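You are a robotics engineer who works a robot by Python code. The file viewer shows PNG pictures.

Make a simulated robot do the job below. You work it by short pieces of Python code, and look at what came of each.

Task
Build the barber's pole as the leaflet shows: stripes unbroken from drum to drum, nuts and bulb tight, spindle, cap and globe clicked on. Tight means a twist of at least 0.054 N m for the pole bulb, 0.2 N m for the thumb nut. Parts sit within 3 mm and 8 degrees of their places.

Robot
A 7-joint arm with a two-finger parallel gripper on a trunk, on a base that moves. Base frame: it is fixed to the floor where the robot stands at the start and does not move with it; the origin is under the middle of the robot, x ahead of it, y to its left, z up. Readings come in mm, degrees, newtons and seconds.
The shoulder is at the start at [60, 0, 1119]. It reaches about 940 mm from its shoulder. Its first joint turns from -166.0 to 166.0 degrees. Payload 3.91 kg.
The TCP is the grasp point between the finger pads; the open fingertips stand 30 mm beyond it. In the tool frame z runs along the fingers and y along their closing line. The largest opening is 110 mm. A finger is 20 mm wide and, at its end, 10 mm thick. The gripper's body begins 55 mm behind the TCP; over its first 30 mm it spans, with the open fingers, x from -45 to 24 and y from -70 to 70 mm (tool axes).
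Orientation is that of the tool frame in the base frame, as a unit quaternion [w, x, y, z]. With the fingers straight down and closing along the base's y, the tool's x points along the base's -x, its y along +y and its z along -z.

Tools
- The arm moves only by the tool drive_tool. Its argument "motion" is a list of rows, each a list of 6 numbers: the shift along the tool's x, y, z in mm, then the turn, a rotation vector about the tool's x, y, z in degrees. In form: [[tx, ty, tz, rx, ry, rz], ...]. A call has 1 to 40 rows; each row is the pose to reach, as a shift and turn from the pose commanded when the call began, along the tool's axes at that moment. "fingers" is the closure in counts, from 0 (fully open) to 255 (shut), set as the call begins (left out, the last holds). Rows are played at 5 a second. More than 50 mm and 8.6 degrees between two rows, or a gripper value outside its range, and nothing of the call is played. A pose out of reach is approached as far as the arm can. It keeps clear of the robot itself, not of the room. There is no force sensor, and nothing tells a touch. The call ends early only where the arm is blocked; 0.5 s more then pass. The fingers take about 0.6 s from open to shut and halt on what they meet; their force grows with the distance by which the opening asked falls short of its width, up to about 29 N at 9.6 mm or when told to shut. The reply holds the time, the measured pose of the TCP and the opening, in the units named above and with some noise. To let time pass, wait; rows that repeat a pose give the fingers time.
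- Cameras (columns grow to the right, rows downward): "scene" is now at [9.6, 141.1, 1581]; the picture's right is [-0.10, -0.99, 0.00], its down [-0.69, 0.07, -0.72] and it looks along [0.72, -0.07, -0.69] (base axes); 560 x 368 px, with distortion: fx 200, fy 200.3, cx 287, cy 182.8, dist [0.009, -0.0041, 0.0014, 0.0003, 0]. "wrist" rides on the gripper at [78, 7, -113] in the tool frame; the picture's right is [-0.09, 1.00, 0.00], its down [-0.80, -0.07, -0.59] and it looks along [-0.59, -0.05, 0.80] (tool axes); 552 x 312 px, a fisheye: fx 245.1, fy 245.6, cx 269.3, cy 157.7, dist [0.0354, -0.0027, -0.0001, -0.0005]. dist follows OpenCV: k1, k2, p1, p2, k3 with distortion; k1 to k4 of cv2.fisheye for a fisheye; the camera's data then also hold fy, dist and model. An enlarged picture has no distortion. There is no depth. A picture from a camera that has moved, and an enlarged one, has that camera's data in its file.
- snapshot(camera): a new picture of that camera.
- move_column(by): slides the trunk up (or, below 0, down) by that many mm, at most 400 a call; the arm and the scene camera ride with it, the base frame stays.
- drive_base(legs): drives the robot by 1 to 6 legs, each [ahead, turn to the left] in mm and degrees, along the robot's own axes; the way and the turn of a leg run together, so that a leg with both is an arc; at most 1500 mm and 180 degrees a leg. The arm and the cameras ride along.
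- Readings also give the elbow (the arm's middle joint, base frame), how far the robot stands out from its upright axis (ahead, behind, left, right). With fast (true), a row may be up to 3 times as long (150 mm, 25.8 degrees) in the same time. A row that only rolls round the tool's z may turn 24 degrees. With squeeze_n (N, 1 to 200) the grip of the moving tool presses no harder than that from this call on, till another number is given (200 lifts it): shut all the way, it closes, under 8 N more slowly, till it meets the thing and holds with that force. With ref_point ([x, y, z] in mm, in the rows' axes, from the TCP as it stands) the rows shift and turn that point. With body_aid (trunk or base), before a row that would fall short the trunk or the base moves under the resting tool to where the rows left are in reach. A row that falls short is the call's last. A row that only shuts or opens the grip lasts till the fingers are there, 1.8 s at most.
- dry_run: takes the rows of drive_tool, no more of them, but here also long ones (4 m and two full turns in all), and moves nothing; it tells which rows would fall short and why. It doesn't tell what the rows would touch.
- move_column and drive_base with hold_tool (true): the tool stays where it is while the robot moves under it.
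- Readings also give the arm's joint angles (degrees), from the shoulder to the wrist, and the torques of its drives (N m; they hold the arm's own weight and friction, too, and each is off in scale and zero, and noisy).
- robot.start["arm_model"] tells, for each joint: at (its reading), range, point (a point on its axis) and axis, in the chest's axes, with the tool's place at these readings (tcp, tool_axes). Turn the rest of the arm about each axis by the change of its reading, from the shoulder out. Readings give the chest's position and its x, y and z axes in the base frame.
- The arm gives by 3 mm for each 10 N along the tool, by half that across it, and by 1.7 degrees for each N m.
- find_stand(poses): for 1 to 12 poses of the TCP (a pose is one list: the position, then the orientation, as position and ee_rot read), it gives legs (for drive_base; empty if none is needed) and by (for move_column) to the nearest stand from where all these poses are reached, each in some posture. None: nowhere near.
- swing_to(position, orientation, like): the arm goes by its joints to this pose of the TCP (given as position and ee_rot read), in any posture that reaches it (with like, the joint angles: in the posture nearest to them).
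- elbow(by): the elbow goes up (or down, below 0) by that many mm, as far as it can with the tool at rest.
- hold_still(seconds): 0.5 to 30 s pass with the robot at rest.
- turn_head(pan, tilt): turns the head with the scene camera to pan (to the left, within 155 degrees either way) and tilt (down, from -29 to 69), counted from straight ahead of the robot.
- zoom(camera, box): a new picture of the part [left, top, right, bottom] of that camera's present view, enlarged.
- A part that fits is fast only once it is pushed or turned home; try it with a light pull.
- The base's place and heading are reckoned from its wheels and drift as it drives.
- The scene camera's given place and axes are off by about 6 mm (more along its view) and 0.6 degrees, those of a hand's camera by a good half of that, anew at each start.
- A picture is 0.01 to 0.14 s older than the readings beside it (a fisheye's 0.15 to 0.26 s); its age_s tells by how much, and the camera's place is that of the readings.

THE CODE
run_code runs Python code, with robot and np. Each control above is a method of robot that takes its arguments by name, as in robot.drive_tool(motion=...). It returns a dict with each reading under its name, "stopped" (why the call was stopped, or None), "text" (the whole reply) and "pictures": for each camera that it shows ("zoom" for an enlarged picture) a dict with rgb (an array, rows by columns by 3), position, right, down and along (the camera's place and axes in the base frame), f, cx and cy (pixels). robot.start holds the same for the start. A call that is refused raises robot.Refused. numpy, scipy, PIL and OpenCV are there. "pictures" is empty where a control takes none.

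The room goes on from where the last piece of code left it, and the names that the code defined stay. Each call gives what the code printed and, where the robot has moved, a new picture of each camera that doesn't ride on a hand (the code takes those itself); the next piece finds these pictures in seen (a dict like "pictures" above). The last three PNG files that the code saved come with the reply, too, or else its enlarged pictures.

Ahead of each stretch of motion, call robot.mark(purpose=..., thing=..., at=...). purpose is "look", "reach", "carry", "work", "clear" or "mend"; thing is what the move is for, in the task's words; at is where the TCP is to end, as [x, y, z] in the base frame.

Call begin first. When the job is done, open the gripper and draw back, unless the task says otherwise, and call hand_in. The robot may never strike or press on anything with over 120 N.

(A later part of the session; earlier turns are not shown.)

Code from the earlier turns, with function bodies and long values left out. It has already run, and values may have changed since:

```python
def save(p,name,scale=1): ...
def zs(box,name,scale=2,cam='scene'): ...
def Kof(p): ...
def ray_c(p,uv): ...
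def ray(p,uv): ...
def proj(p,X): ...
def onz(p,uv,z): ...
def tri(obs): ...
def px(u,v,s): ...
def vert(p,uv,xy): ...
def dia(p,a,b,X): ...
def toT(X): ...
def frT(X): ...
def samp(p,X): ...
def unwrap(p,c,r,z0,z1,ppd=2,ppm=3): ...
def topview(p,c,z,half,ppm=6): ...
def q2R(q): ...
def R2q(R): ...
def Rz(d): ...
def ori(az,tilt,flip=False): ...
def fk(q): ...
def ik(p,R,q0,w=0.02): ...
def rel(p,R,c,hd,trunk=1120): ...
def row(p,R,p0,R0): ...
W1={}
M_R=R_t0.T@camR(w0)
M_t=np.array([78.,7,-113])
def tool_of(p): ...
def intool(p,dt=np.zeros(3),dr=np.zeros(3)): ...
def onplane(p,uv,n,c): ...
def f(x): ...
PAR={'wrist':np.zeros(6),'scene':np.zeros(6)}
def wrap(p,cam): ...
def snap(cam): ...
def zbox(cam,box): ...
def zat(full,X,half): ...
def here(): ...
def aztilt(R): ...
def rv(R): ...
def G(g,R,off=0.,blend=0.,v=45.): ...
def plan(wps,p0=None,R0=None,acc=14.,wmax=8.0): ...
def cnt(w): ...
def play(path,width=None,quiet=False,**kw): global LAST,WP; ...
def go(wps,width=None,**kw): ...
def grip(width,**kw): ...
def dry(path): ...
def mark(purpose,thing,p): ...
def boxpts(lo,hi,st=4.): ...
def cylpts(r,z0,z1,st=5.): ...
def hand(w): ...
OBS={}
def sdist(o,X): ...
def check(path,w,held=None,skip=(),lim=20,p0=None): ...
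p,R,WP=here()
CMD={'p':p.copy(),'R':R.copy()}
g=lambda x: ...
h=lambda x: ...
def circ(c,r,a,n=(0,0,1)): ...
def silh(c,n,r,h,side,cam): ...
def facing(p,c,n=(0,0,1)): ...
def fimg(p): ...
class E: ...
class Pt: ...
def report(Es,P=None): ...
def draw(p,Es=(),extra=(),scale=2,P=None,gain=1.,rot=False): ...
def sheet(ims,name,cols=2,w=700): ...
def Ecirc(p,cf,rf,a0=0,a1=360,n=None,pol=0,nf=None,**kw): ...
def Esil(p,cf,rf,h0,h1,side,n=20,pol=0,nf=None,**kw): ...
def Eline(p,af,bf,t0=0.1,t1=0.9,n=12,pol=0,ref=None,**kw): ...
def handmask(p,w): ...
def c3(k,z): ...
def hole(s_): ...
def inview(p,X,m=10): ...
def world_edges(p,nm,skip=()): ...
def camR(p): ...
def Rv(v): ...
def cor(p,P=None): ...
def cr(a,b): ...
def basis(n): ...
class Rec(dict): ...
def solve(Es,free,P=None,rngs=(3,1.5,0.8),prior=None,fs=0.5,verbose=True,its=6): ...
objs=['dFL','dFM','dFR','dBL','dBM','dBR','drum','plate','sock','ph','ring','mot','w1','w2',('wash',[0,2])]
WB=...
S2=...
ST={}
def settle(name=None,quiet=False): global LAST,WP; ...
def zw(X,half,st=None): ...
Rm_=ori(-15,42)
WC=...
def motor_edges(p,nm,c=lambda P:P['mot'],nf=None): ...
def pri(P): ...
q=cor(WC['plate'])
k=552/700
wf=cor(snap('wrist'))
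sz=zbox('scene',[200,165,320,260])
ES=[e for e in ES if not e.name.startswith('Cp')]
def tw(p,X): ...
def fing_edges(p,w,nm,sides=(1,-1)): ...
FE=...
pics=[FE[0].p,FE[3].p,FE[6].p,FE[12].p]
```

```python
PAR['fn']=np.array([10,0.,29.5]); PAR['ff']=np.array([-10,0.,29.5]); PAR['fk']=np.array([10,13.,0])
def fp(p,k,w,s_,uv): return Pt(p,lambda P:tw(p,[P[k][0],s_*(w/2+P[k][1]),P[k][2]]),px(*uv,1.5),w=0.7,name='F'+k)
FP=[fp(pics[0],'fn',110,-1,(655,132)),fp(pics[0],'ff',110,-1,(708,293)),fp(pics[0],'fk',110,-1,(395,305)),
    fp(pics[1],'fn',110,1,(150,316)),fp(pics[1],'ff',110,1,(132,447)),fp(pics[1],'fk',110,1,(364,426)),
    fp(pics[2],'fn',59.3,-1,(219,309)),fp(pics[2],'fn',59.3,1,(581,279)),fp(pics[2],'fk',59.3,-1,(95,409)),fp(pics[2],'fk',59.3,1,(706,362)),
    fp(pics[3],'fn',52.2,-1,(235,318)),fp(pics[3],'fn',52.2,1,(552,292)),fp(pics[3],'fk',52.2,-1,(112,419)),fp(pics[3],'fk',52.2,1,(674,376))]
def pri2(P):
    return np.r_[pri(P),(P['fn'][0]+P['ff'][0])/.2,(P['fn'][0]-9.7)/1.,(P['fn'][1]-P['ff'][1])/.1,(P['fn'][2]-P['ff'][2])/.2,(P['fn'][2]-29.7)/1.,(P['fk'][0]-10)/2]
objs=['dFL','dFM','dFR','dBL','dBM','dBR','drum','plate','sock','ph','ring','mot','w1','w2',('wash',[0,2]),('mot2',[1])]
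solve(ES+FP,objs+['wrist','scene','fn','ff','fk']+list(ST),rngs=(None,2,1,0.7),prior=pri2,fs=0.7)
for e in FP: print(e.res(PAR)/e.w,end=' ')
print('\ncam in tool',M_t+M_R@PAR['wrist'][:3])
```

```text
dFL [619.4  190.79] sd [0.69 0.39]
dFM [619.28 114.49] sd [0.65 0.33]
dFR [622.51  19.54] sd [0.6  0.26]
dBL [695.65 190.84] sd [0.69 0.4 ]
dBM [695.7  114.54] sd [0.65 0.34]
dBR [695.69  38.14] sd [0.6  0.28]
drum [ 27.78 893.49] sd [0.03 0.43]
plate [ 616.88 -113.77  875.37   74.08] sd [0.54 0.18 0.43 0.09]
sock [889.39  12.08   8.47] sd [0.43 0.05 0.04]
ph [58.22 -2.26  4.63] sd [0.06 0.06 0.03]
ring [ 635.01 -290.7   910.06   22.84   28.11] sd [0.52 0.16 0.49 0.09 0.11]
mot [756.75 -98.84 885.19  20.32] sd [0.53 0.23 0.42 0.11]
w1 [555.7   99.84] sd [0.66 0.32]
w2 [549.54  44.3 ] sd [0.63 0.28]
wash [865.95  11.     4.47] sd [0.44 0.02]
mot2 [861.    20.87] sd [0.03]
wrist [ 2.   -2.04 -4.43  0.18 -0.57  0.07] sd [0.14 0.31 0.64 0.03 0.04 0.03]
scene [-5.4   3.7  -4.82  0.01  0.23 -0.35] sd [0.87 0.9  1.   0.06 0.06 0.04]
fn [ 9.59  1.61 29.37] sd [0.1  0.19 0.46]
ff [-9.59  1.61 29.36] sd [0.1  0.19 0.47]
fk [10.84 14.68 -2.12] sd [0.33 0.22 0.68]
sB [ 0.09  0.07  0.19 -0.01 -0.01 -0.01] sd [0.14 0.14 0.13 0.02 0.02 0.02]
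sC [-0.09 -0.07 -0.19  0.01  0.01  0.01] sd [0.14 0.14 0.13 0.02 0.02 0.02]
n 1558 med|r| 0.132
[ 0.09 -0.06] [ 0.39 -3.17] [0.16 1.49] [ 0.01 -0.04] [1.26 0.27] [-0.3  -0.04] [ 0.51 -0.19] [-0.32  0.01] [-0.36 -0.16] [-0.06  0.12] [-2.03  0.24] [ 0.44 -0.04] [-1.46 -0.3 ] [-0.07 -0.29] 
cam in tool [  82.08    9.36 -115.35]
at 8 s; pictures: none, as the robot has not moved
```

```python
ZT=861.3
PAR['btop']=np.array([903.,72.]); PAR['rodL']=np.array([636.,-232.5]); PAR['rodR']=np.array([634.,-349.]); PAR['rod']=np.array([4.,1172.])
def pole_edges(p,nm,hr=(915,1150),top=True,rods='LR',n=40):
    Es=[]; cf=lambda P:[P['ring'][0],P['ring'][1],P['btop'][0]]; f_=facing(p,cf(PAR))
    if top: Es.append(Ecirc(p,cf,lambda P:P['btop'][1],f_+125,f_+235,pol=1,thr=10,name=nm+'btop'))
    for k in rods:
        for s_ in (1,-1): Es.append(Esil(p,c3('rod'+k,0),lambda P:P['rod'][0],hr[0],hr[1],s_,n=n,thr=6,name=nm+'rod'+k))
    return Es
PE=pole_edges(S2['pole'],'Sp')+pole_edges(WB['ring'],'Br')+pole_edges(S2['back'],'Sb',top=False)+pole_edges(WB['fing'] ,'Bf',top=False,rods='R')
handmask(WB['fing'],59.3)
solve(PE,['btop','rodL','rodR',('rod',[0])],rngs=(3,2,1,.7))
for k,uv in (('rodL',(803,583)),('rodR',(1221,441))): print(vert(cor(S2['back']),px(*uv,2.5),PAR[k]))
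print((PAR['rodL']+PAR['rodR'])/2,np.linalg.norm(PAR['rodL']-PAR['rodR']))
sheet([draw(p,PE,scale=1.5,gain=1.5) for p in (S2['pole'],S2['back'],WB['ring'],WB['fing'])],'z1.png',2,828)
def upd(k,c,r=None,z1=None):
    o=OBS[k]; OBS[k]=('cyl',c[0],c[1],r or o[3],ZT,z1 or o[5])
OBS['table']=('box',(514,-1100,830),(1030,232,ZT))
for k in ['dFL','dFM','dFR','dBL','dBM','dBR']: upd(k,PAR[k],28,893.5)
upd('base',PAR['ring'],76,PAR['btop'][0]); upd('rodL',PAR['rodL']); upd('rodR',PAR['rodR']); upd('motor',PAR['mot'],21,885.3); upd('plate',(647,-117),74,875.4); upd('socket',(647,-117),21,889.5)
upd('w1',PAR['w1'],11,866); upd('w2',PAR['w2'],11,866)
OBS['ring']=('cyl',*PAR['ring'][:2],28.2,ZT,910.1)
q=cor(WC['motor'])
for uv in [(918,517),(935,652),(958,672),(975,778)]: print(onz(q,px(*uv,2),887))
gm=np.array([*PAR['mot'][:2],883.]); wg=G(gm,Rm_,22,v=20)
path=plan([wg]); check(path,52,skip=('motor',)); print(dry(path))
Rp=ori(0,42); pc=PAR['ring'][:2]
p2=plan([G(gm+[-25,5,55],Rm_,22,blend=40),G([590,-170,1010],ori(-5,42),22,blend=70),G([575,pc[1],965],Rp,22,blend=50),G([*pc,950],Rp,22,v=25)],wg['p'],wg['R'])
check(p2,42,held=(cylpts(21,-22,3)+gm-wg['p'])@Rm_,skip=('motor',),p0=(wg['p'],wg['R'])); print(dry(path+p2))
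```

```text
btop [900.9   72.88] sd [0.36 0.38]
rodL [ 636.09 -232.58] sd [0.07 0.04]
rodR [ 633.69 -348.77] sd [0.08 0.04]
rod [   3.91 1172.  ] sd [0.02]
n 317 med|r| 0.158
(array([ 636.06, -232.62, 1175.14]), np.float64(0.05348575728762676))
(array([ 633.66, -348.8 , 1175.31]), np.float64(0.04497965870709336))
[ 634.89 -290.67] 116.21598838063153
[736.   -53.34 887.  ]
[767.49 -55.41 887.  ]
[774.19 -53.46 887.  ]
[809.47 -54.92 887.  ]
rows 5 clear: fing-sl1 -3.1@4, fing-table 9.1@4, fing-sl2 14.3@4, fing-plate 15.7@3
every row is in reach
rows 12 clear: fing-sl1 5.4@0, held-table 9.1@0, held-plate 9.1@1, body-rodR 12.8@11, body-rodL 15.2@11, held-sl1 17.9@1, held-ring 17.9@11, fing-table 18.5@0, fing-rodR 18.9@11, fing-plate 19.4@0, fing-rodL 19.7@11
every row is in reach
at 8 s; pictures: scene, z1.png
```

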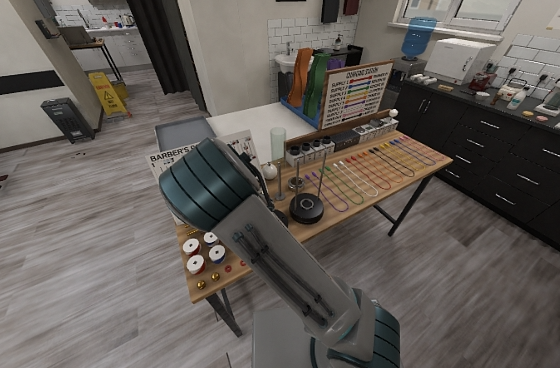

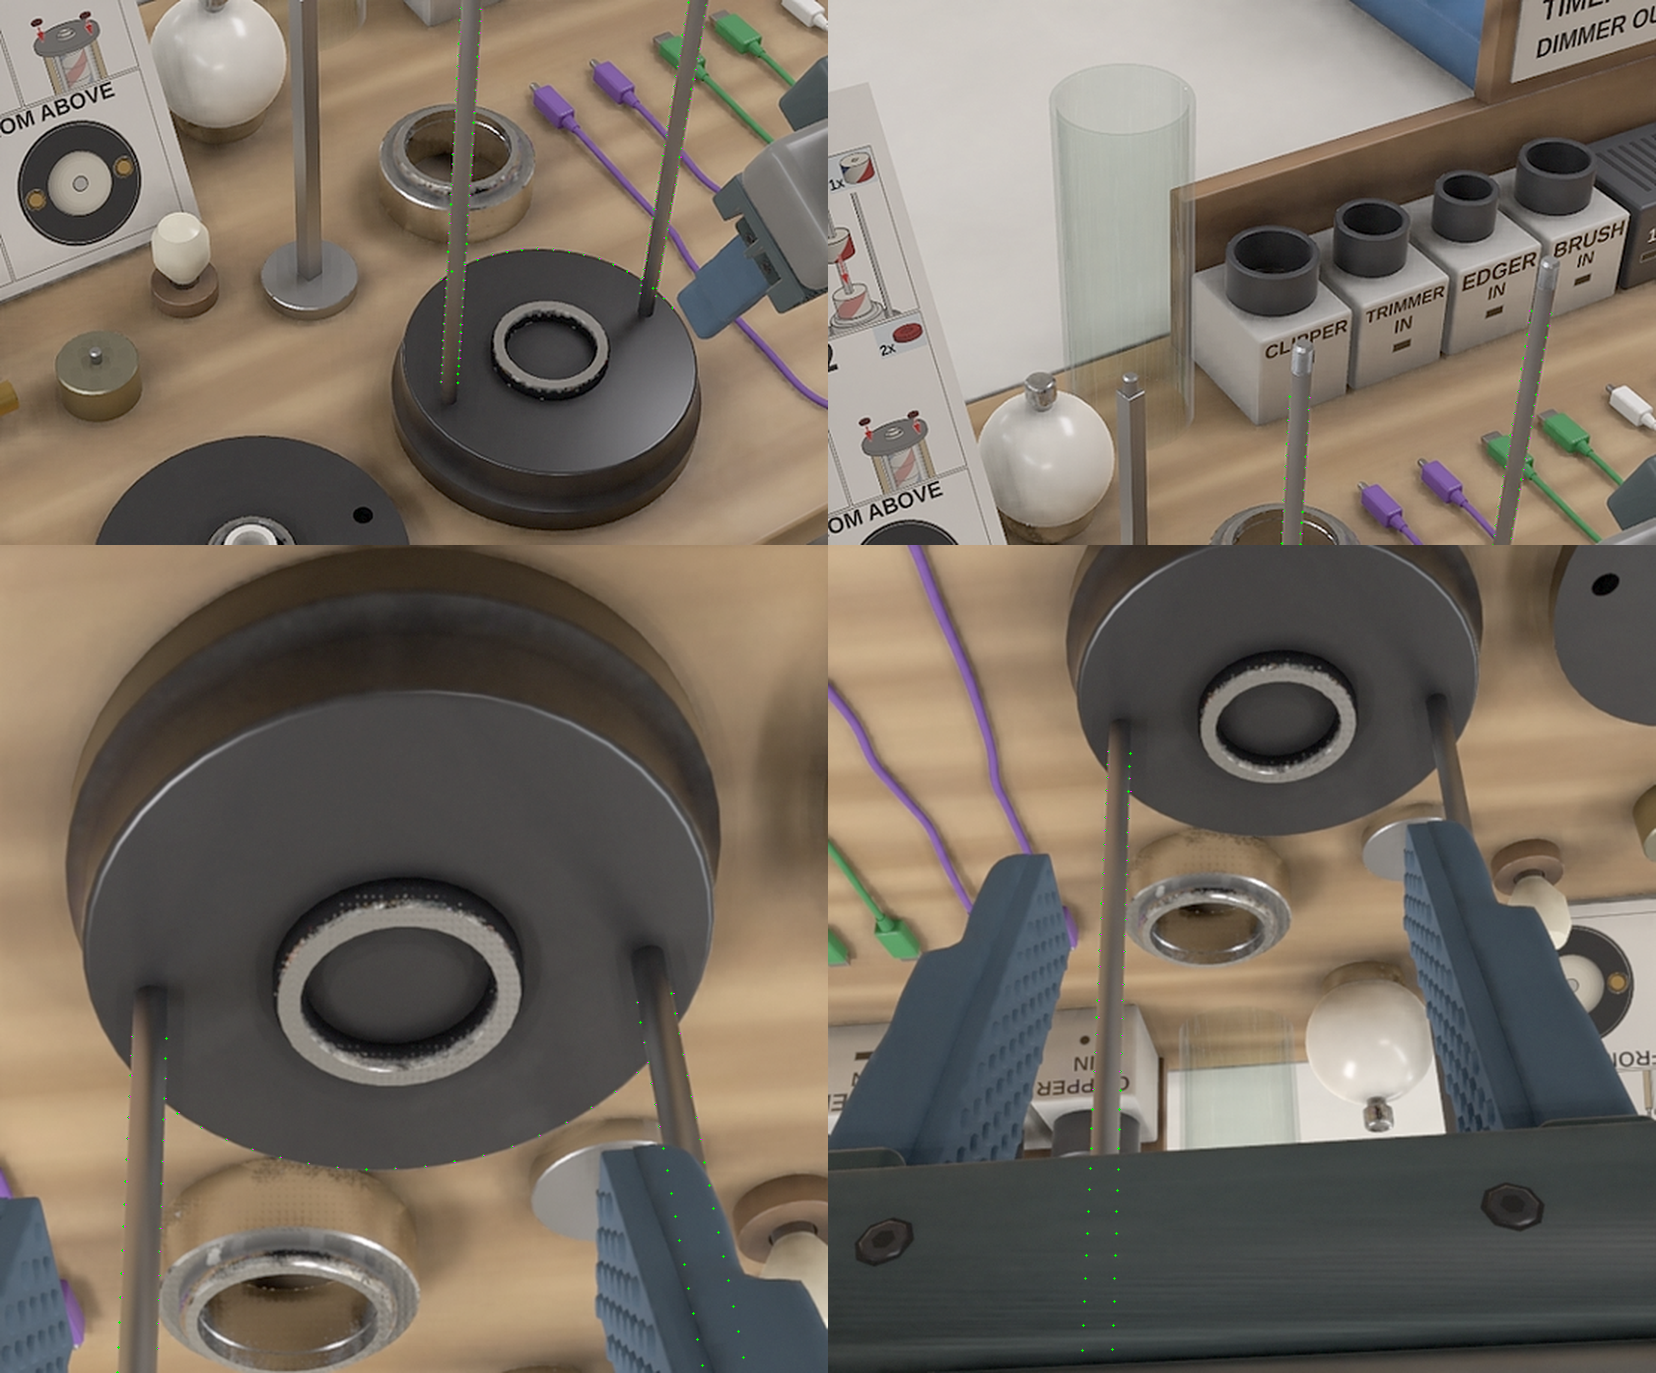

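```python
e1,_=tri([(cor(WB['motor']),(526,233)),(cor(WC['motor']),px(923,585,2))]); e2,_=tri([(cor(WB['motor']),(475,309)),(cor(WC['motor']),px(963,724,2))]); print(e1,e2,_)
OBS['sl1']=('box',(e1[0]-7,e1[1],e1[2]-7),(e1[0]+7,e1[1]+250,e1[2]+7)); OBS['sl2']=('box',(e2[0]-7,e2[1],e2[2]-7),(e2[0]+7,e2[1]+250,e2[2]+7))
Rm_=ori(-6,42); gm=np.array([*PAR['mot'][:2],885.]); wg=G(gm,Rm_,22,v=18)
path=plan([G(gm,Rm_,22+25,blend=20,v=25),wg]); check(path,51,skip=('motor',)); print(dry(path))
```

```text
[760.06 -55.37 882.02] [802.63 -55.26 881.68] [0.03 0.03]
rows 5 clear: fing-sl1 7.3@3, fing-table 11.1@4
every row is in reach
at 8 s; pictures: scene
```

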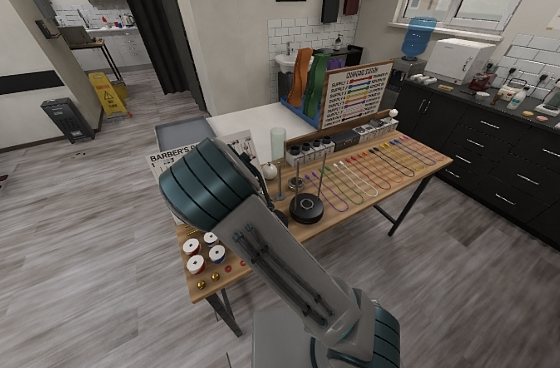

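```python
mark('reach','motor',wg)
play(path)
z=zw(gm,45); sheet([draw(z,extra=[circ(PAR['mot'][:3],20.3,np.arange(0,360,10))],scale=1.5,rot=True,gain=1.3)],'z1.png',1,828)
```

```text
t 9.4 rows 5 tcp [740.59 -99.17 899.44] azt [-6.06 41.83 -0.1 ] err [-1.52 -1.87 -1.91] [-0.08  0.18 -0.06] grip 52.2 
   q [-54.8, 50.0, -37.5, 119.8, 149.8, 29.2, -127.0] tau [-0.85, -19.33, -3.98, -3.89, 0.46, 0.36, 0.0] trunk 46.0
at 9 s; pictures: scene, z1.png
```

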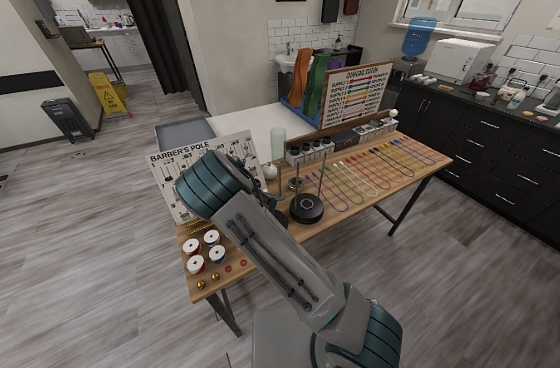

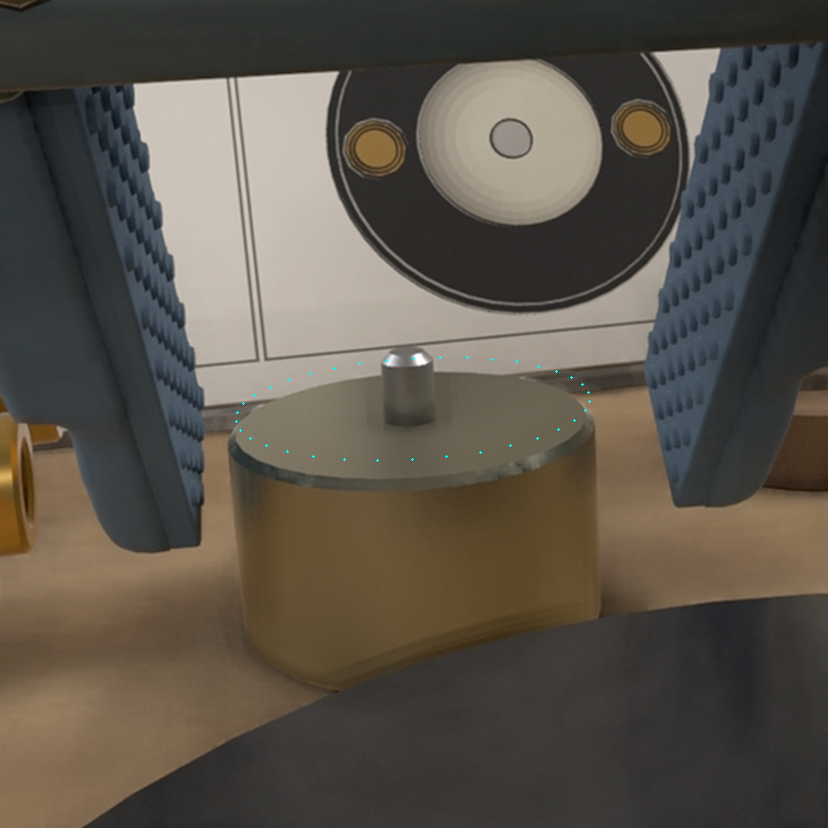

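```python
CMD['p']=CMD['p']+np.array([-1.5,-1.1,0])
tgt=wg['p']+np.array([0,0.7,1.5])
play([(tgt,Rm_)]*3,0,squeeze_n=25)
settle('sD')
z=zw(gm-[0,0,8],40,'sD'); WD={'motor':z}
sheet([draw(z,extra=[circ(PAR['mot'][:3],20.3,np.arange(0,360,10))],scale=1.5,rot=True,gain=1.3)],'z1.png',1,828)
```

```text
t 10.3 rows 3 tcp [743.35 -97.21 901.94] azt [-5.94 41.67  0.05] err [ 1.24 -0.61 -0.91] [0.08 0.32 0.06] grip 40.9 
   q [-54.9, 49.9, -37.4, 119.5, 149.6, 28.6, -126.7] tau [-0.47, -18.68, -3.62, -5.28, 0.46, 0.41, 0.07] trunk 46.0
settled tcp [743.15 -97.63 902.23] azt [-5.92 41.66  0.04] err [ 1.04 -1.03 -0.62] [0.08 0.33 0.08] read-cam [-0.3   0.75 -0.43] grip 40.9
at 11 s; pictures: scene, z1.png
```

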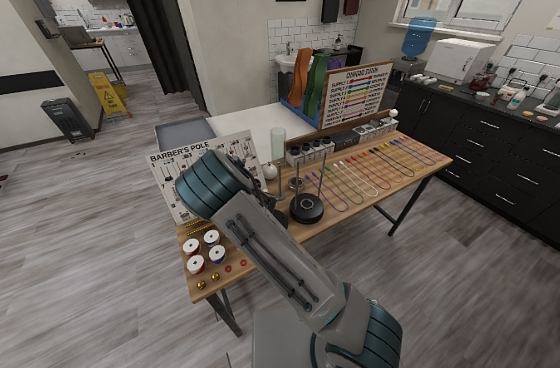

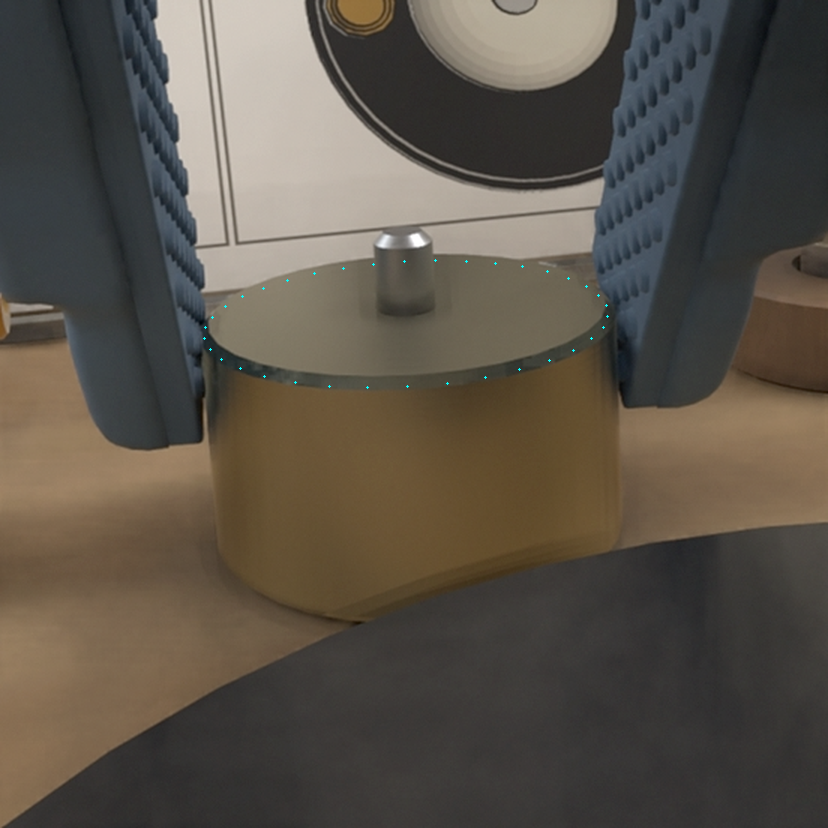

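```python
p0,R0=ST['sD']['p'],ST['sD']['R']
HM=R0.T@(np.array([PAR['mot'][0],PAR['mot'][1],ZT])-p0); HM[1]=0   # motor bottom centre in tool
Rp=Rz(4.5)@R0; pc=(PAR['rodL']+PAR['rodR'])/2
wp=G([*pc,922],Rp,HM,v=22)
path=plan([G([735,-96,915],Rm_,HM,blend=40),G([588,-170,975],ori(-4,42),HM,blend=70),G([570,pc[1],940],Rp,HM,blend=50),wp])
check(path,41,held=(cylpts(21,0,24)@R0+HM),skip=('motor',)); print(dry(path))
mark('carry','motor',wp)
play(path); settle('sE')
WE={'motor':zw([*pc,925],50,'sE'),'wide':zw([*pc,920],90,'sE')}
sheet([draw(WE['motor'],extra=[circ([*pc,910.1],22.8,np.arange(0,360,10)),circ(tw(WE['motor'],HM),21,np.arange(0,360,10))],scale=2,rot=True,gain=1.5)],'z1.png',1,1104)
```

```text
rows 12 clear: held-plate 9.9@1, held-table 10.4@0, fing-sl1 11.7@0, held-ring 11.9@11, body-rodL 12.4@11, body-rodR 12.8@11, fing-rodL 19.4@11, fing-rodR 19.5@11
every row is in reach
t 13.7 rows 12 tcp [ 621.88 -290.02  963.16] azt [-1.45 41.46 -0.01] err [0.64 0.34 0.23] [-0.05  0.21 -0.03] grip 40.9 
   q [-30.9, 39.2, -47.1, 131.3, 118.6, 48.5, -133.0] tau [-0.92, -16.1, -3.7, -4.69, 0.55, 0.52, 0.02] trunk 46.0
settled tcp [ 621.89 -290.03  963.17] azt [-1.45 41.47 -0.02] err [0.65 0.33 0.25] [-0.06  0.2  -0.03] read-cam [ 1.62  0.28 -0.57] grip 40.9
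at 14 s; pictures: scene, z1.png
```

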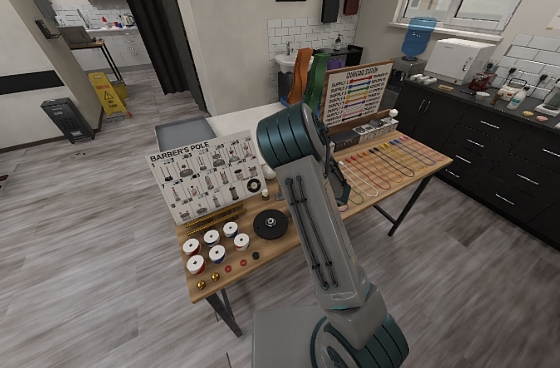

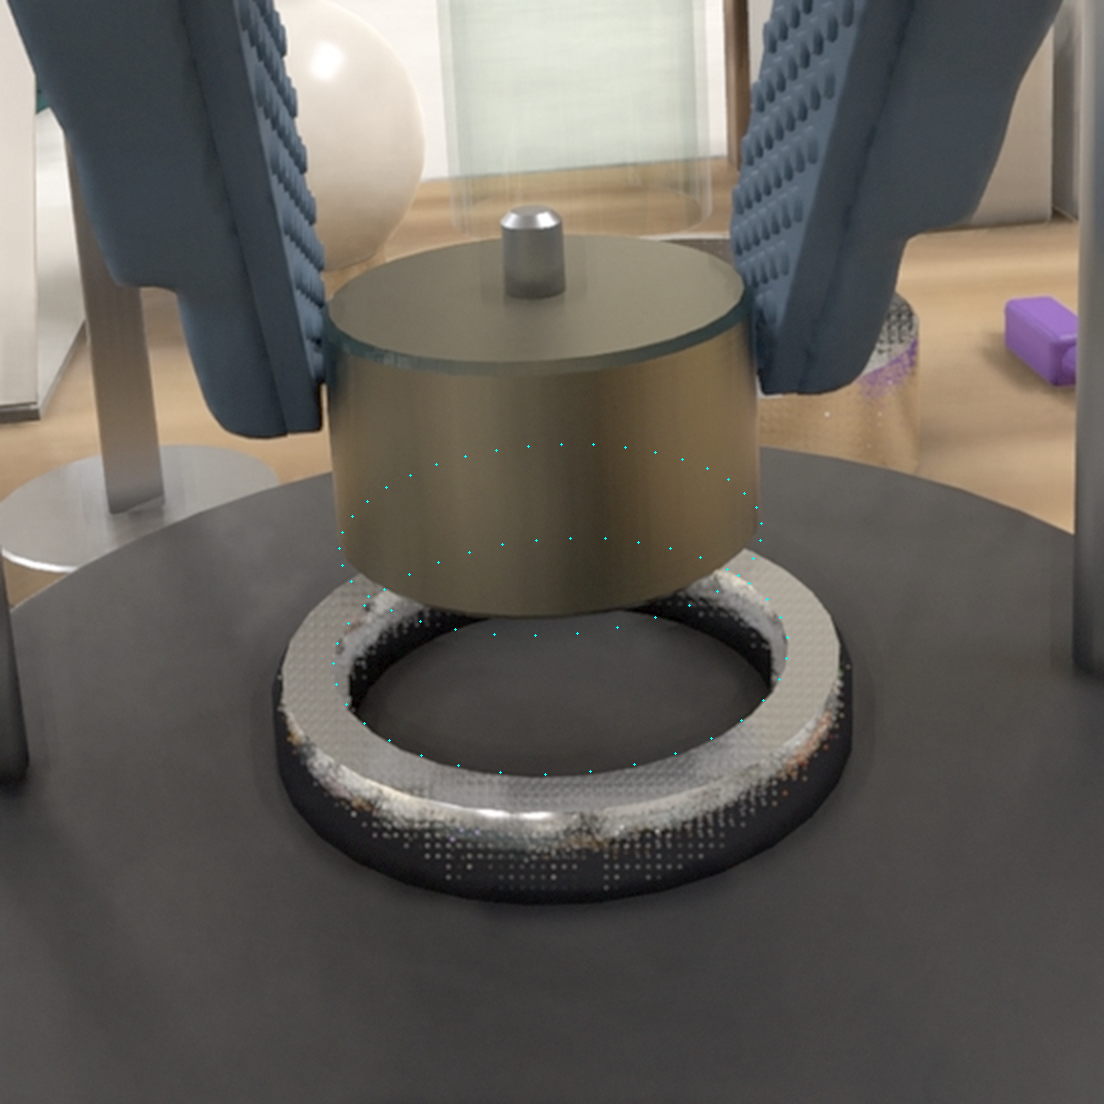

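```python
z=WE['motor']; z.pop('mask',None)
PAR['hm']=np.r_[tw(z,HM)+[0,0,1.5],0,0]; PAR['hmd']=np.array([22.5,20.87,20.3,20.6])
def axn(k): return lambda P:np.array([np.radians(P[k][3]),np.radians(P[k][4]),1.])
def at(k,h): return lambda P:P[k][:3]+axn(k)(P)/np.linalg.norm(axn(k)(P))*(h(P) if callable(h) else h)
f_=facing(z,PAR['hm'])
ME=[Ecirc(z,at('hm',lambda P:P['hmd'][0]),lambda P:P['hmd'][2],f_+115,f_+245,nf=axn('hm'),name='top'),Ecirc(z,at('hm',0),lambda P:P['hmd'][3],f_-65,f_+65,nf=axn('hm'),name='bot')]+[Esil(z,at('hm',0),lambda P:P['hmd'][1],2,13,s_,nf=axn('hm'),name='s') for s_ in (1,-1)]
PAR['ringE']=PAR['ring'].copy()
RE=[Ecirc(z,lambda P:P['ringE'][:3],lambda P:P['ring'][3],f_-70,f_+70,pol=1,thr=10,name='ri'),Ecirc(z,lambda P:P['ringE'][:3],lambda P:P['ring'][4],f_+95,f_+125,pol=-1,thr=10,name='ro'),Ecirc(z,lambda P:P['ringE'][:3],lambda P:P['ring'][4],f_-125,f_-95,pol=-1,thr=10,name='ro')]
solve(ME+RE,['hm',('hmd',[0]),('ringE',[0,1,2])],rngs=(1.5,1,.5)); report(ME+RE)
sheet([draw(z,ME+RE,scale=2,rot=True,gain=1.5)],'z1.png',1,1104)
```

```text
hm [ 635.04 -290.39  923.9     0.31    0.2 ] sd [0.15 0.03 0.12 0.35 0.14]
hmd [23.03 20.87 20.3  20.6 ] sd [0.16]
ringE [ 635.74 -290.76  909.22   22.84   28.11] sd [0.16 0.04 0.1 ]
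n 112 med|r| 0.186
top 18 mean -0.03 mad 0.11 | bot 21 mean -0.02 mad 0.38 | s 20 mean 0.12 mad 0.48 | s 19 mean 0.04 mad 0.17 | ri 22 mean 0.01 mad 0.13 | ro 6 mean -0.03 mad 0.09 | ro 6 mean -0.08 mad 0.20 |
at 14 s; pictures: z1.png
```

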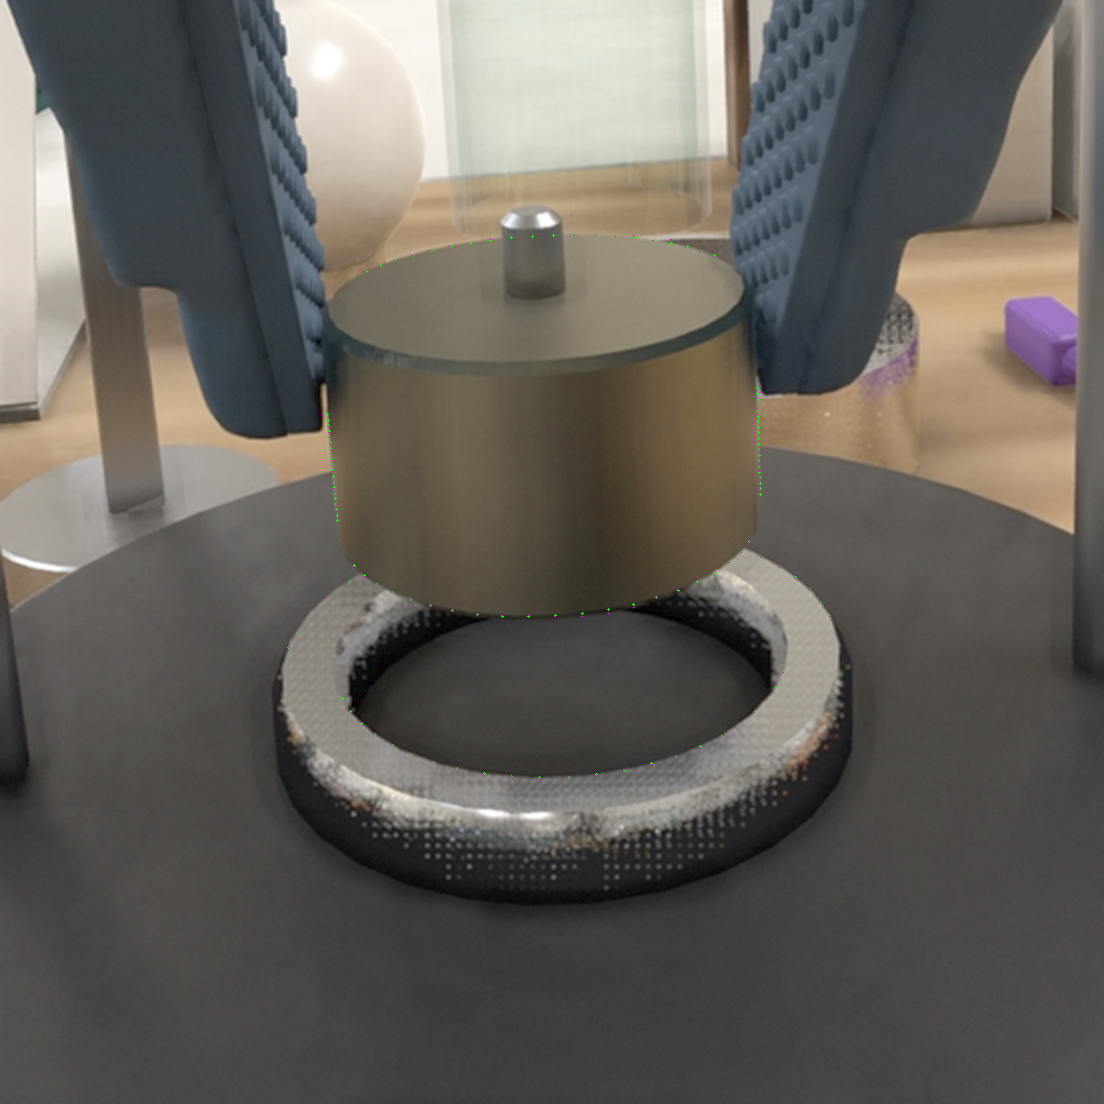

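```python
def shift(d,dR=None,about=None):
    R=CMD['R'] if dR is None else dR@CMD['R']; p=CMD['p']+np.array(d,float)
    if dR is not None and about is not None: p=p+(dR-np.eye(3))@(CMD['p']-np.array(about,float))
    return p,R
def W(d,dR=None,about=None,blend=0,v=45):
    p,R=shift(d,dR,about); return dict(p=p,R=R,b=blend,v=v)
w_=W([0,-0.3,-21.8],v=7)
mark('carry','motor',w_)
go([w_]); settle('sF')
z=zw([*pc,915],50,'sF'); WF={'motor':z}
sheet([draw(z,extra=[circ([*pc,910.1],22.8,np.arange(0,360,10))],scale=1.5,rot=True,gain=1.5)],'z1.png',1,828)
```

```text
t 15.4 rows 4 tcp [ 621.43 -289.43  940.48] azt [-1.39 41.3   0.08] err [ 0.19  1.24 -0.64] [0.04 0.36 0.03] grip 40.9 
   q [-29.8, 42.9, -45.8, 131.1, 122.3, 50.9, -135.5] tau [-0.64, -15.81, -3.21, -3.82, 0.52, 0.6, -0.03] trunk 46.0
settled tcp [ 621.29 -289.34  940.5 ] azt [-1.42 41.31  0.08] err [ 0.05  1.33 -0.63] [ 0.05  0.35 -0.  ] read-cam [0.32 0.   0.3 ] grip 40.9
at 16 s; pictures: scene, z1.png
```

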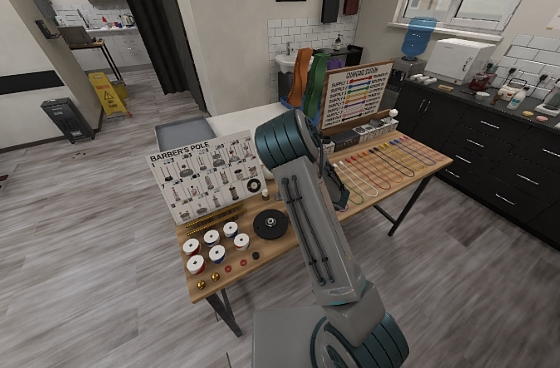

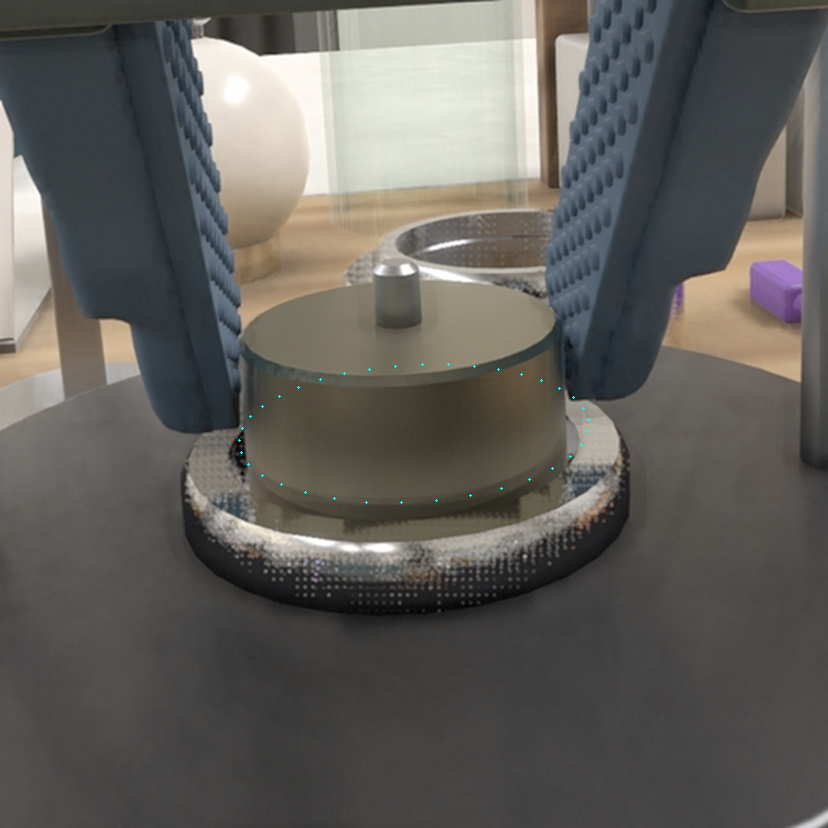

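```python
PAR['sp']=np.array([769.,-225.,ZT+8,0,0]); PAR['spd']=np.array([26.,5.,18.,195.])  # disc r, half side, yaw, length
def spcorner(k,i,h,yawf=lambda P:P['spd'][2]):
    def f(P):
        e1,e2,n=basis(axn(k)(P)); a=np.radians(yawf(P)+45+90*i); return P[k][:3]+n*(h(P) if callable(h) else h)+P['spd'][1]*np.sqrt(2)*(np.cos(a)*e1+np.sin(a)*e2)
    return f
def sp_edges(p,nm,k='sp',h=(15,185),disc=True,n=40,yawf=lambda P:P['spd'][2],arc=(100,260)):
    f_=facing(p,PAR[k]); Es=[]
    if disc: Es.append(Ecirc(p,at(k,0),lambda P:P['spd'][0],f_+arc[0],f_+arc[1],nf=axn(k),name=nm+'disc'))
    for i in range(4):
        d=(yawf(PAR)+45+90*i-f_+180)%360-180
        if abs(d)<135: Es.append(Eline(p,spcorner(k,i,h[0],yawf),spcorner(k,i,h[1],yawf),0,1,n=n,thr=3,name=nm+'c%d'%i))
    return Es
WF['sp']=zw([769,-225,900],60,'sF')
SE=sp_edges(S2['pole'],'Sp')+sp_edges(S2['back'],'Sb',disc=False)+sp_edges(WC['sp'],'C',h=(10,90))+sp_edges(WF['sp'],'F',h=(30,90),disc=False)
sheet([draw(p,SE,scale=1.5,gain=1.3) for p in (S2['pole'],S2['back'],WC['sp'],WF['sp'])],'z1.png',2,828)
```

```text
at 16 s; pictures: z1.png
```

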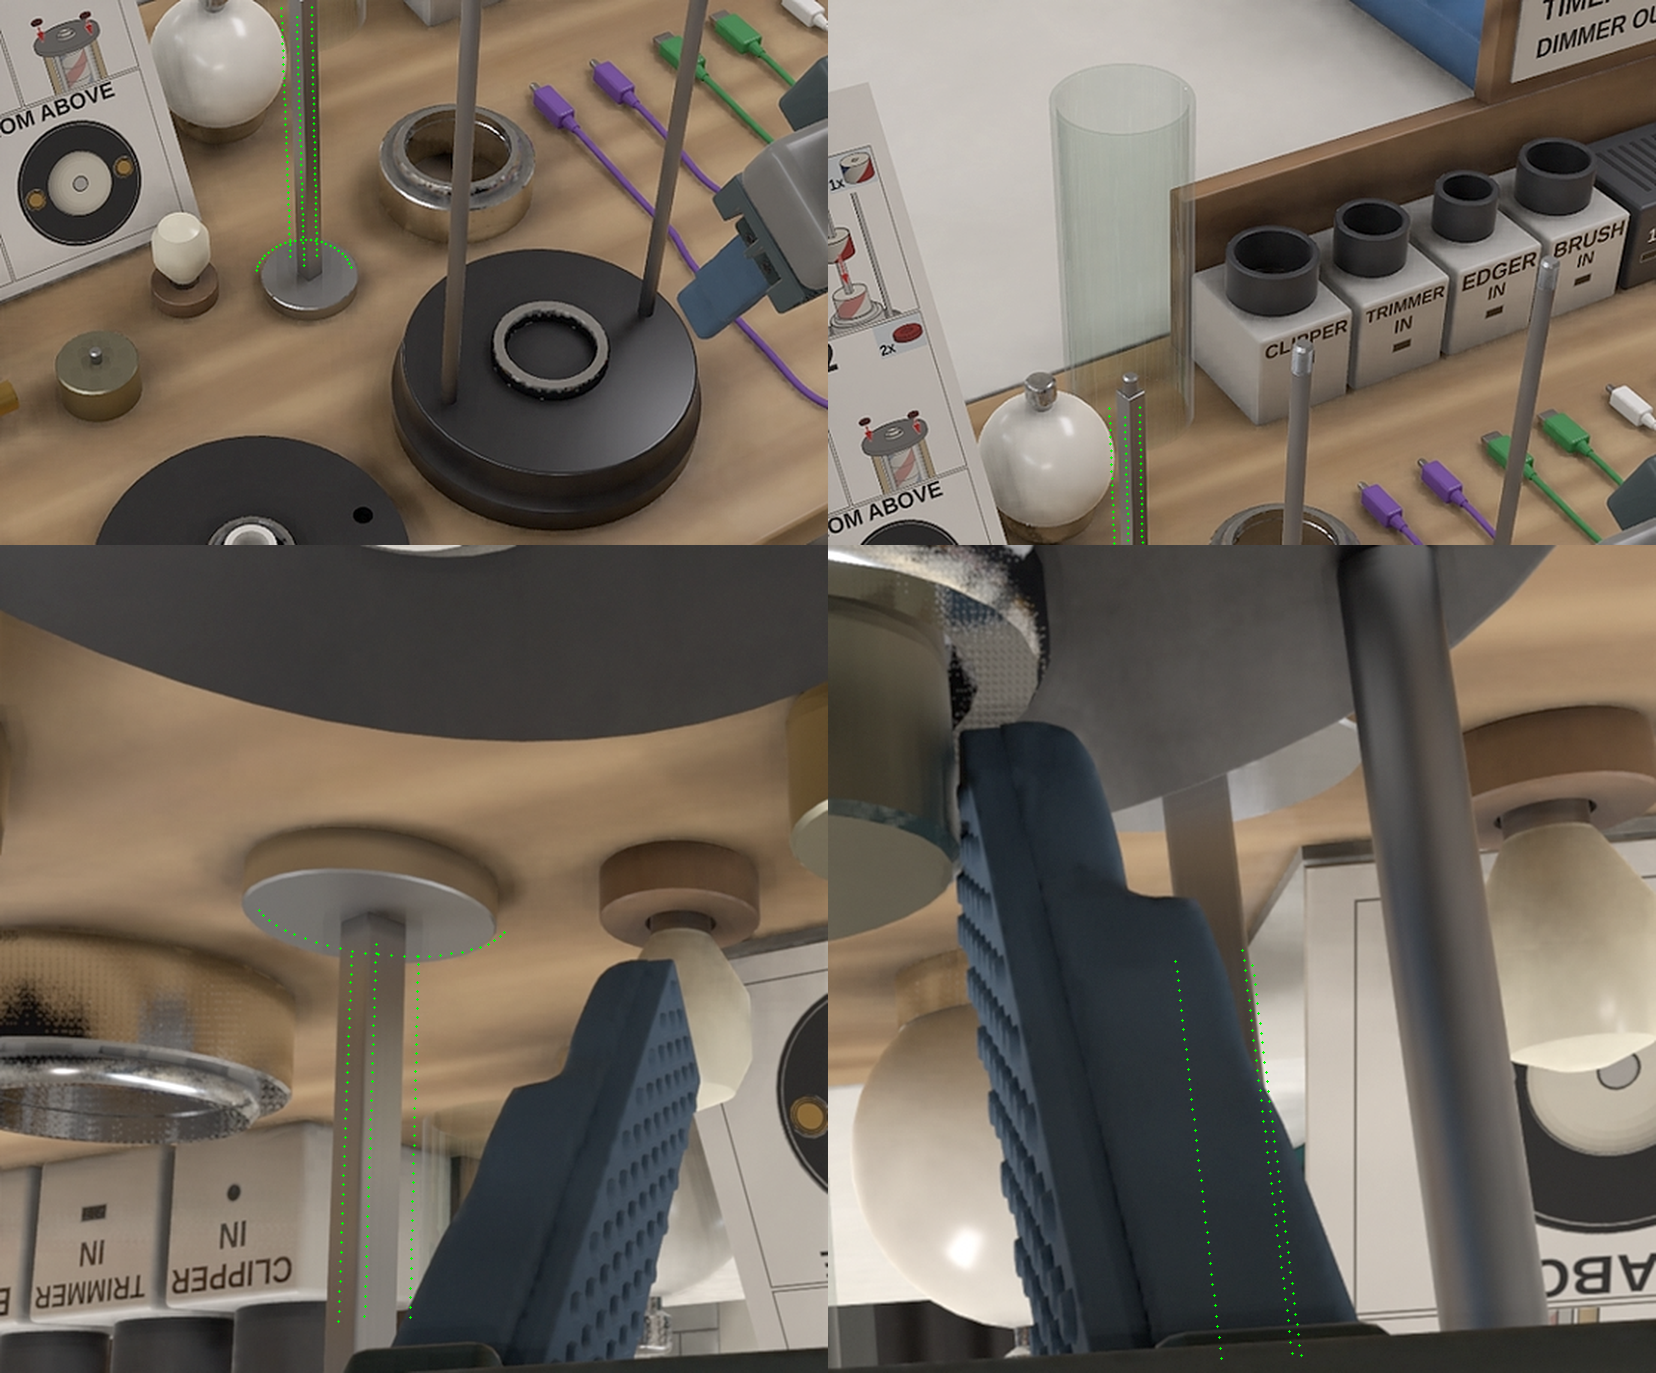

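```python
PAR['sp'][:2]=[768,-228]
SE=sp_edges(S2['pole'],'Sp')+sp_edges(S2['back'],'Sb',disc=False)+sp_edges(WC['sp'],'C',h=(10,90))
solve(SE,[('sp',[0,1,2]),('spd',[0,1,2])],rngs=(2,1.5,1,.6)); report(SE)
for uv in [(511,636),(511,660)]: print(vert(cor(S2['back']),px(*uv,2.5),PAR['sp']))
OBS['motor']=('cyl',*pc,21,ZT,925); upd('spindle',PAR['sp'],7.1,1078); upd('spdisc',PAR['sp'],26,870.5); upd('bulb',(795,-165),18,916)
azs=PAR['spd'][2]-90; Rs=ori(azs,43); gs=np.array([*PAR['sp'][:2],PAR['sp'][2]+48])
wpre=G(gs,Rs,20+55)
path=plan([W(-CMD['R'][:,2]*75,blend=40,v=30),G([570,-170,1010],ori(-10,42),20,blend=70),G([690,-90,1000],ori(-55,43),20,blend=60),wpre])
check(path,50); print(dry(path))
p2=plan([G(gs,Rs,20)],wpre['p'],wpre['R']); check(p2,35,p0=(wpre['p'],wpre['R'])); print(dry(path+p2))
```

```text
sp [ 768.09 -227.67  871.05    0.      0.  ] sd [0.09 0.08 0.1 ]
spd [ 25.25   4.76   9.72 195.  ] sd [0.13 0.01 0.25]
n 317 med|r| 0.111
Spdisc 22 mean 0.13 mad 0.17 | Spc0 38 mean -0.06 mad 0.06 | Spc1 39 mean 0.22 mad 0.24 | Spc2 40 mean -0.02 mad 0.05 | Sbc0 20 mean -0.12 mad 0.12 | Sbc1 19 mean 0.34 mad 0.34 | Sbc2 20 mean 0.00 mad 0.06 | Cdisc 22 mean -0.05 mad 0.16 | Cc0 32 mean 0.07 mad 0.11 | Cc1 32 mean -0.21 mad 0.24 | Cc2 33 mean 0.03 mad 0.04 | 
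(array([ 768.  , -227.84, 1073.02]), np.float64(0.19223058022881018))
(array([ 768.08, -227.69, 1064.69]), np.float64(0.019112237514864357))
rows 16 clear: fing-motor 3.8@0, fing-ring 9.7@0, fing-rodR 18.2@0, fing-rodL 18.5@0, fing-base 18.9@0, body-rodL 19.3@0, body-rodR 19.8@0
would fall short: row 5, 6 (row 5: joint 4 at its end (1 is at the shoulder); short by 12.0 mm and 1.0 degrees; another posture of the arm reaches the last pose; with body_aid the robot looks for a place from which the rows are in reach)
rows 4 clear: fing-spindle 10.4@3, body-spindle 11.2@3
would fall short: row 5, 6 (row 5: joint 4 at its end (1 is at the shoulder); short by 12.0 mm and 1.0 degrees; another posture of the arm reaches the last pose; with body_aid the robot looks for a place from which the rows are in reach)
at 16 s; pictures: scene
```

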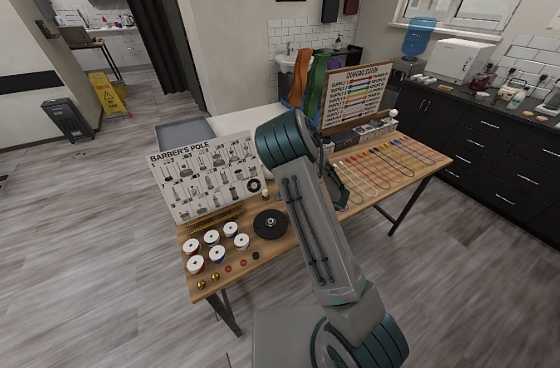

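```python
def shoulder(): 
    r=LAST; return toT(np.array(r['chest position'])+np.array(r['chest axes'][0])*60)
def wd(path): return np.array([np.linalg.norm(p-205*R[:,2]-shoulder()) for p,R in path]).round(0)
print(shoulder(),wd(path))
path=plan([W([-42,0,40],blend=30,v=30),G([600,-215,1000],ori(-15,36),20,blend=60),G([690,-100,1000],ori(-55,38),20,blend=60),wpre])
check(path,50); print(wd(path),dry(path))
path=plan([W([-50,0,40],blend=30,v=30),G([585,-200,1000],ori(-20,30),20,blend=60),G([690,-100,1000],ori(-60,36),20,blend=60),wpre])
check(path,50); print(wd(path),dry(path))
```

```text
[ 179.88  -80.82 1119.39] [363. 350. 329. 299. 274. 268. 287. 316. 350. 388. 426. 462. 498. 529. 549. 558.]
rows 14 clear: fing-motor 3.7@0, fing-ring 9.5@0, fing-rodL 13.3@5, fing-rodR 18.6@0, fing-base 18.7@0
[362. 347. 324. 315. 322. 339. 364. 395. 430. 464. 498. 529. 549. 558.] every row is in reach
rows 15 clear: fing-motor 3.6@0, fing-ring 8.4@0, fing-base 17.6@0, fing-rodR 18.6@0, fing-rodL 19.3@0
[362. 347. 325. 314. 315. 326. 345. 370. 399. 432. 466. 500. 530. 549. 558.] every row is in reach
at 16 s; pictures: scene
```

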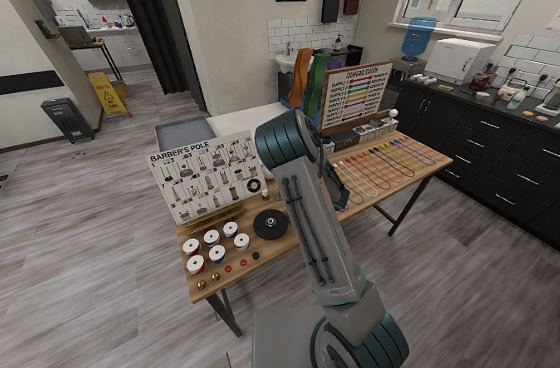

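```python
mark('clear','motor',CMD['p']); grip(52)
mark('reach','spindle',wpre)
play(path,40); settle('sG')
WG={'sp':zw(PAR['sp'][:3]+[0,0,25],55,'sG'),'pole':zw([*pc,915],60,'sG'),'collar':zw([790,-334,885],60,'sG'),'bulb':zw([795,-165,890],45,'sG')}
sheet([draw(WG['sp'],sp_edges(WG['sp'],'G',h=(5,80)),scale=1.5,rot=True,gain=1.3),draw(WG['pole'],extra=[circ([*pc,910.1],22.8,np.arange(0,360,10))],scale=1.5,rot=True,gain=1.5)],'z1.png',2,828); save(WP,'w.png',2)
```

```text
t 16.4 rows 1 tcp [ 621.86 -289.85  939.79] azt [-1.43 41.34  0.04] err [ 0.62  0.81 -1.34] [ 0.    0.32 -0.01] grip 51.7 
   q [-29.7, 43.0, -45.8, 131.1, 122.2, 51.0, -135.6] tau [-0.68, -16.06, -3.38, -4.54, 0.46, 0.43, 0.07] trunk 46.0
t 19.9 rows 15 tcp [ 761.27 -177.44  972.9 ] azt [-80.44  42.89  -0.06] err [ 1.82 -0.18 -1.  ] [ 0.1   0.08 -0.16] grip 39.7 
   q [-45.9, 48.6, -25.3, 92.1, 144.1, -44.0, -68.3] tau [-0.46, -21.91, -2.85, -6.84, -0.5, -0.32, -0.01] trunk 46.0
settled tcp [ 761.21 -177.42  972.88] azt [-80.38  42.88  -0.05] err [ 1.76 -0.17 -1.02] [ 0.11  0.07 -0.09] read-cam [0.51 0.6  0.62] grip 39.7
at 20 s; pictures: scene, z1.png, w.png
```

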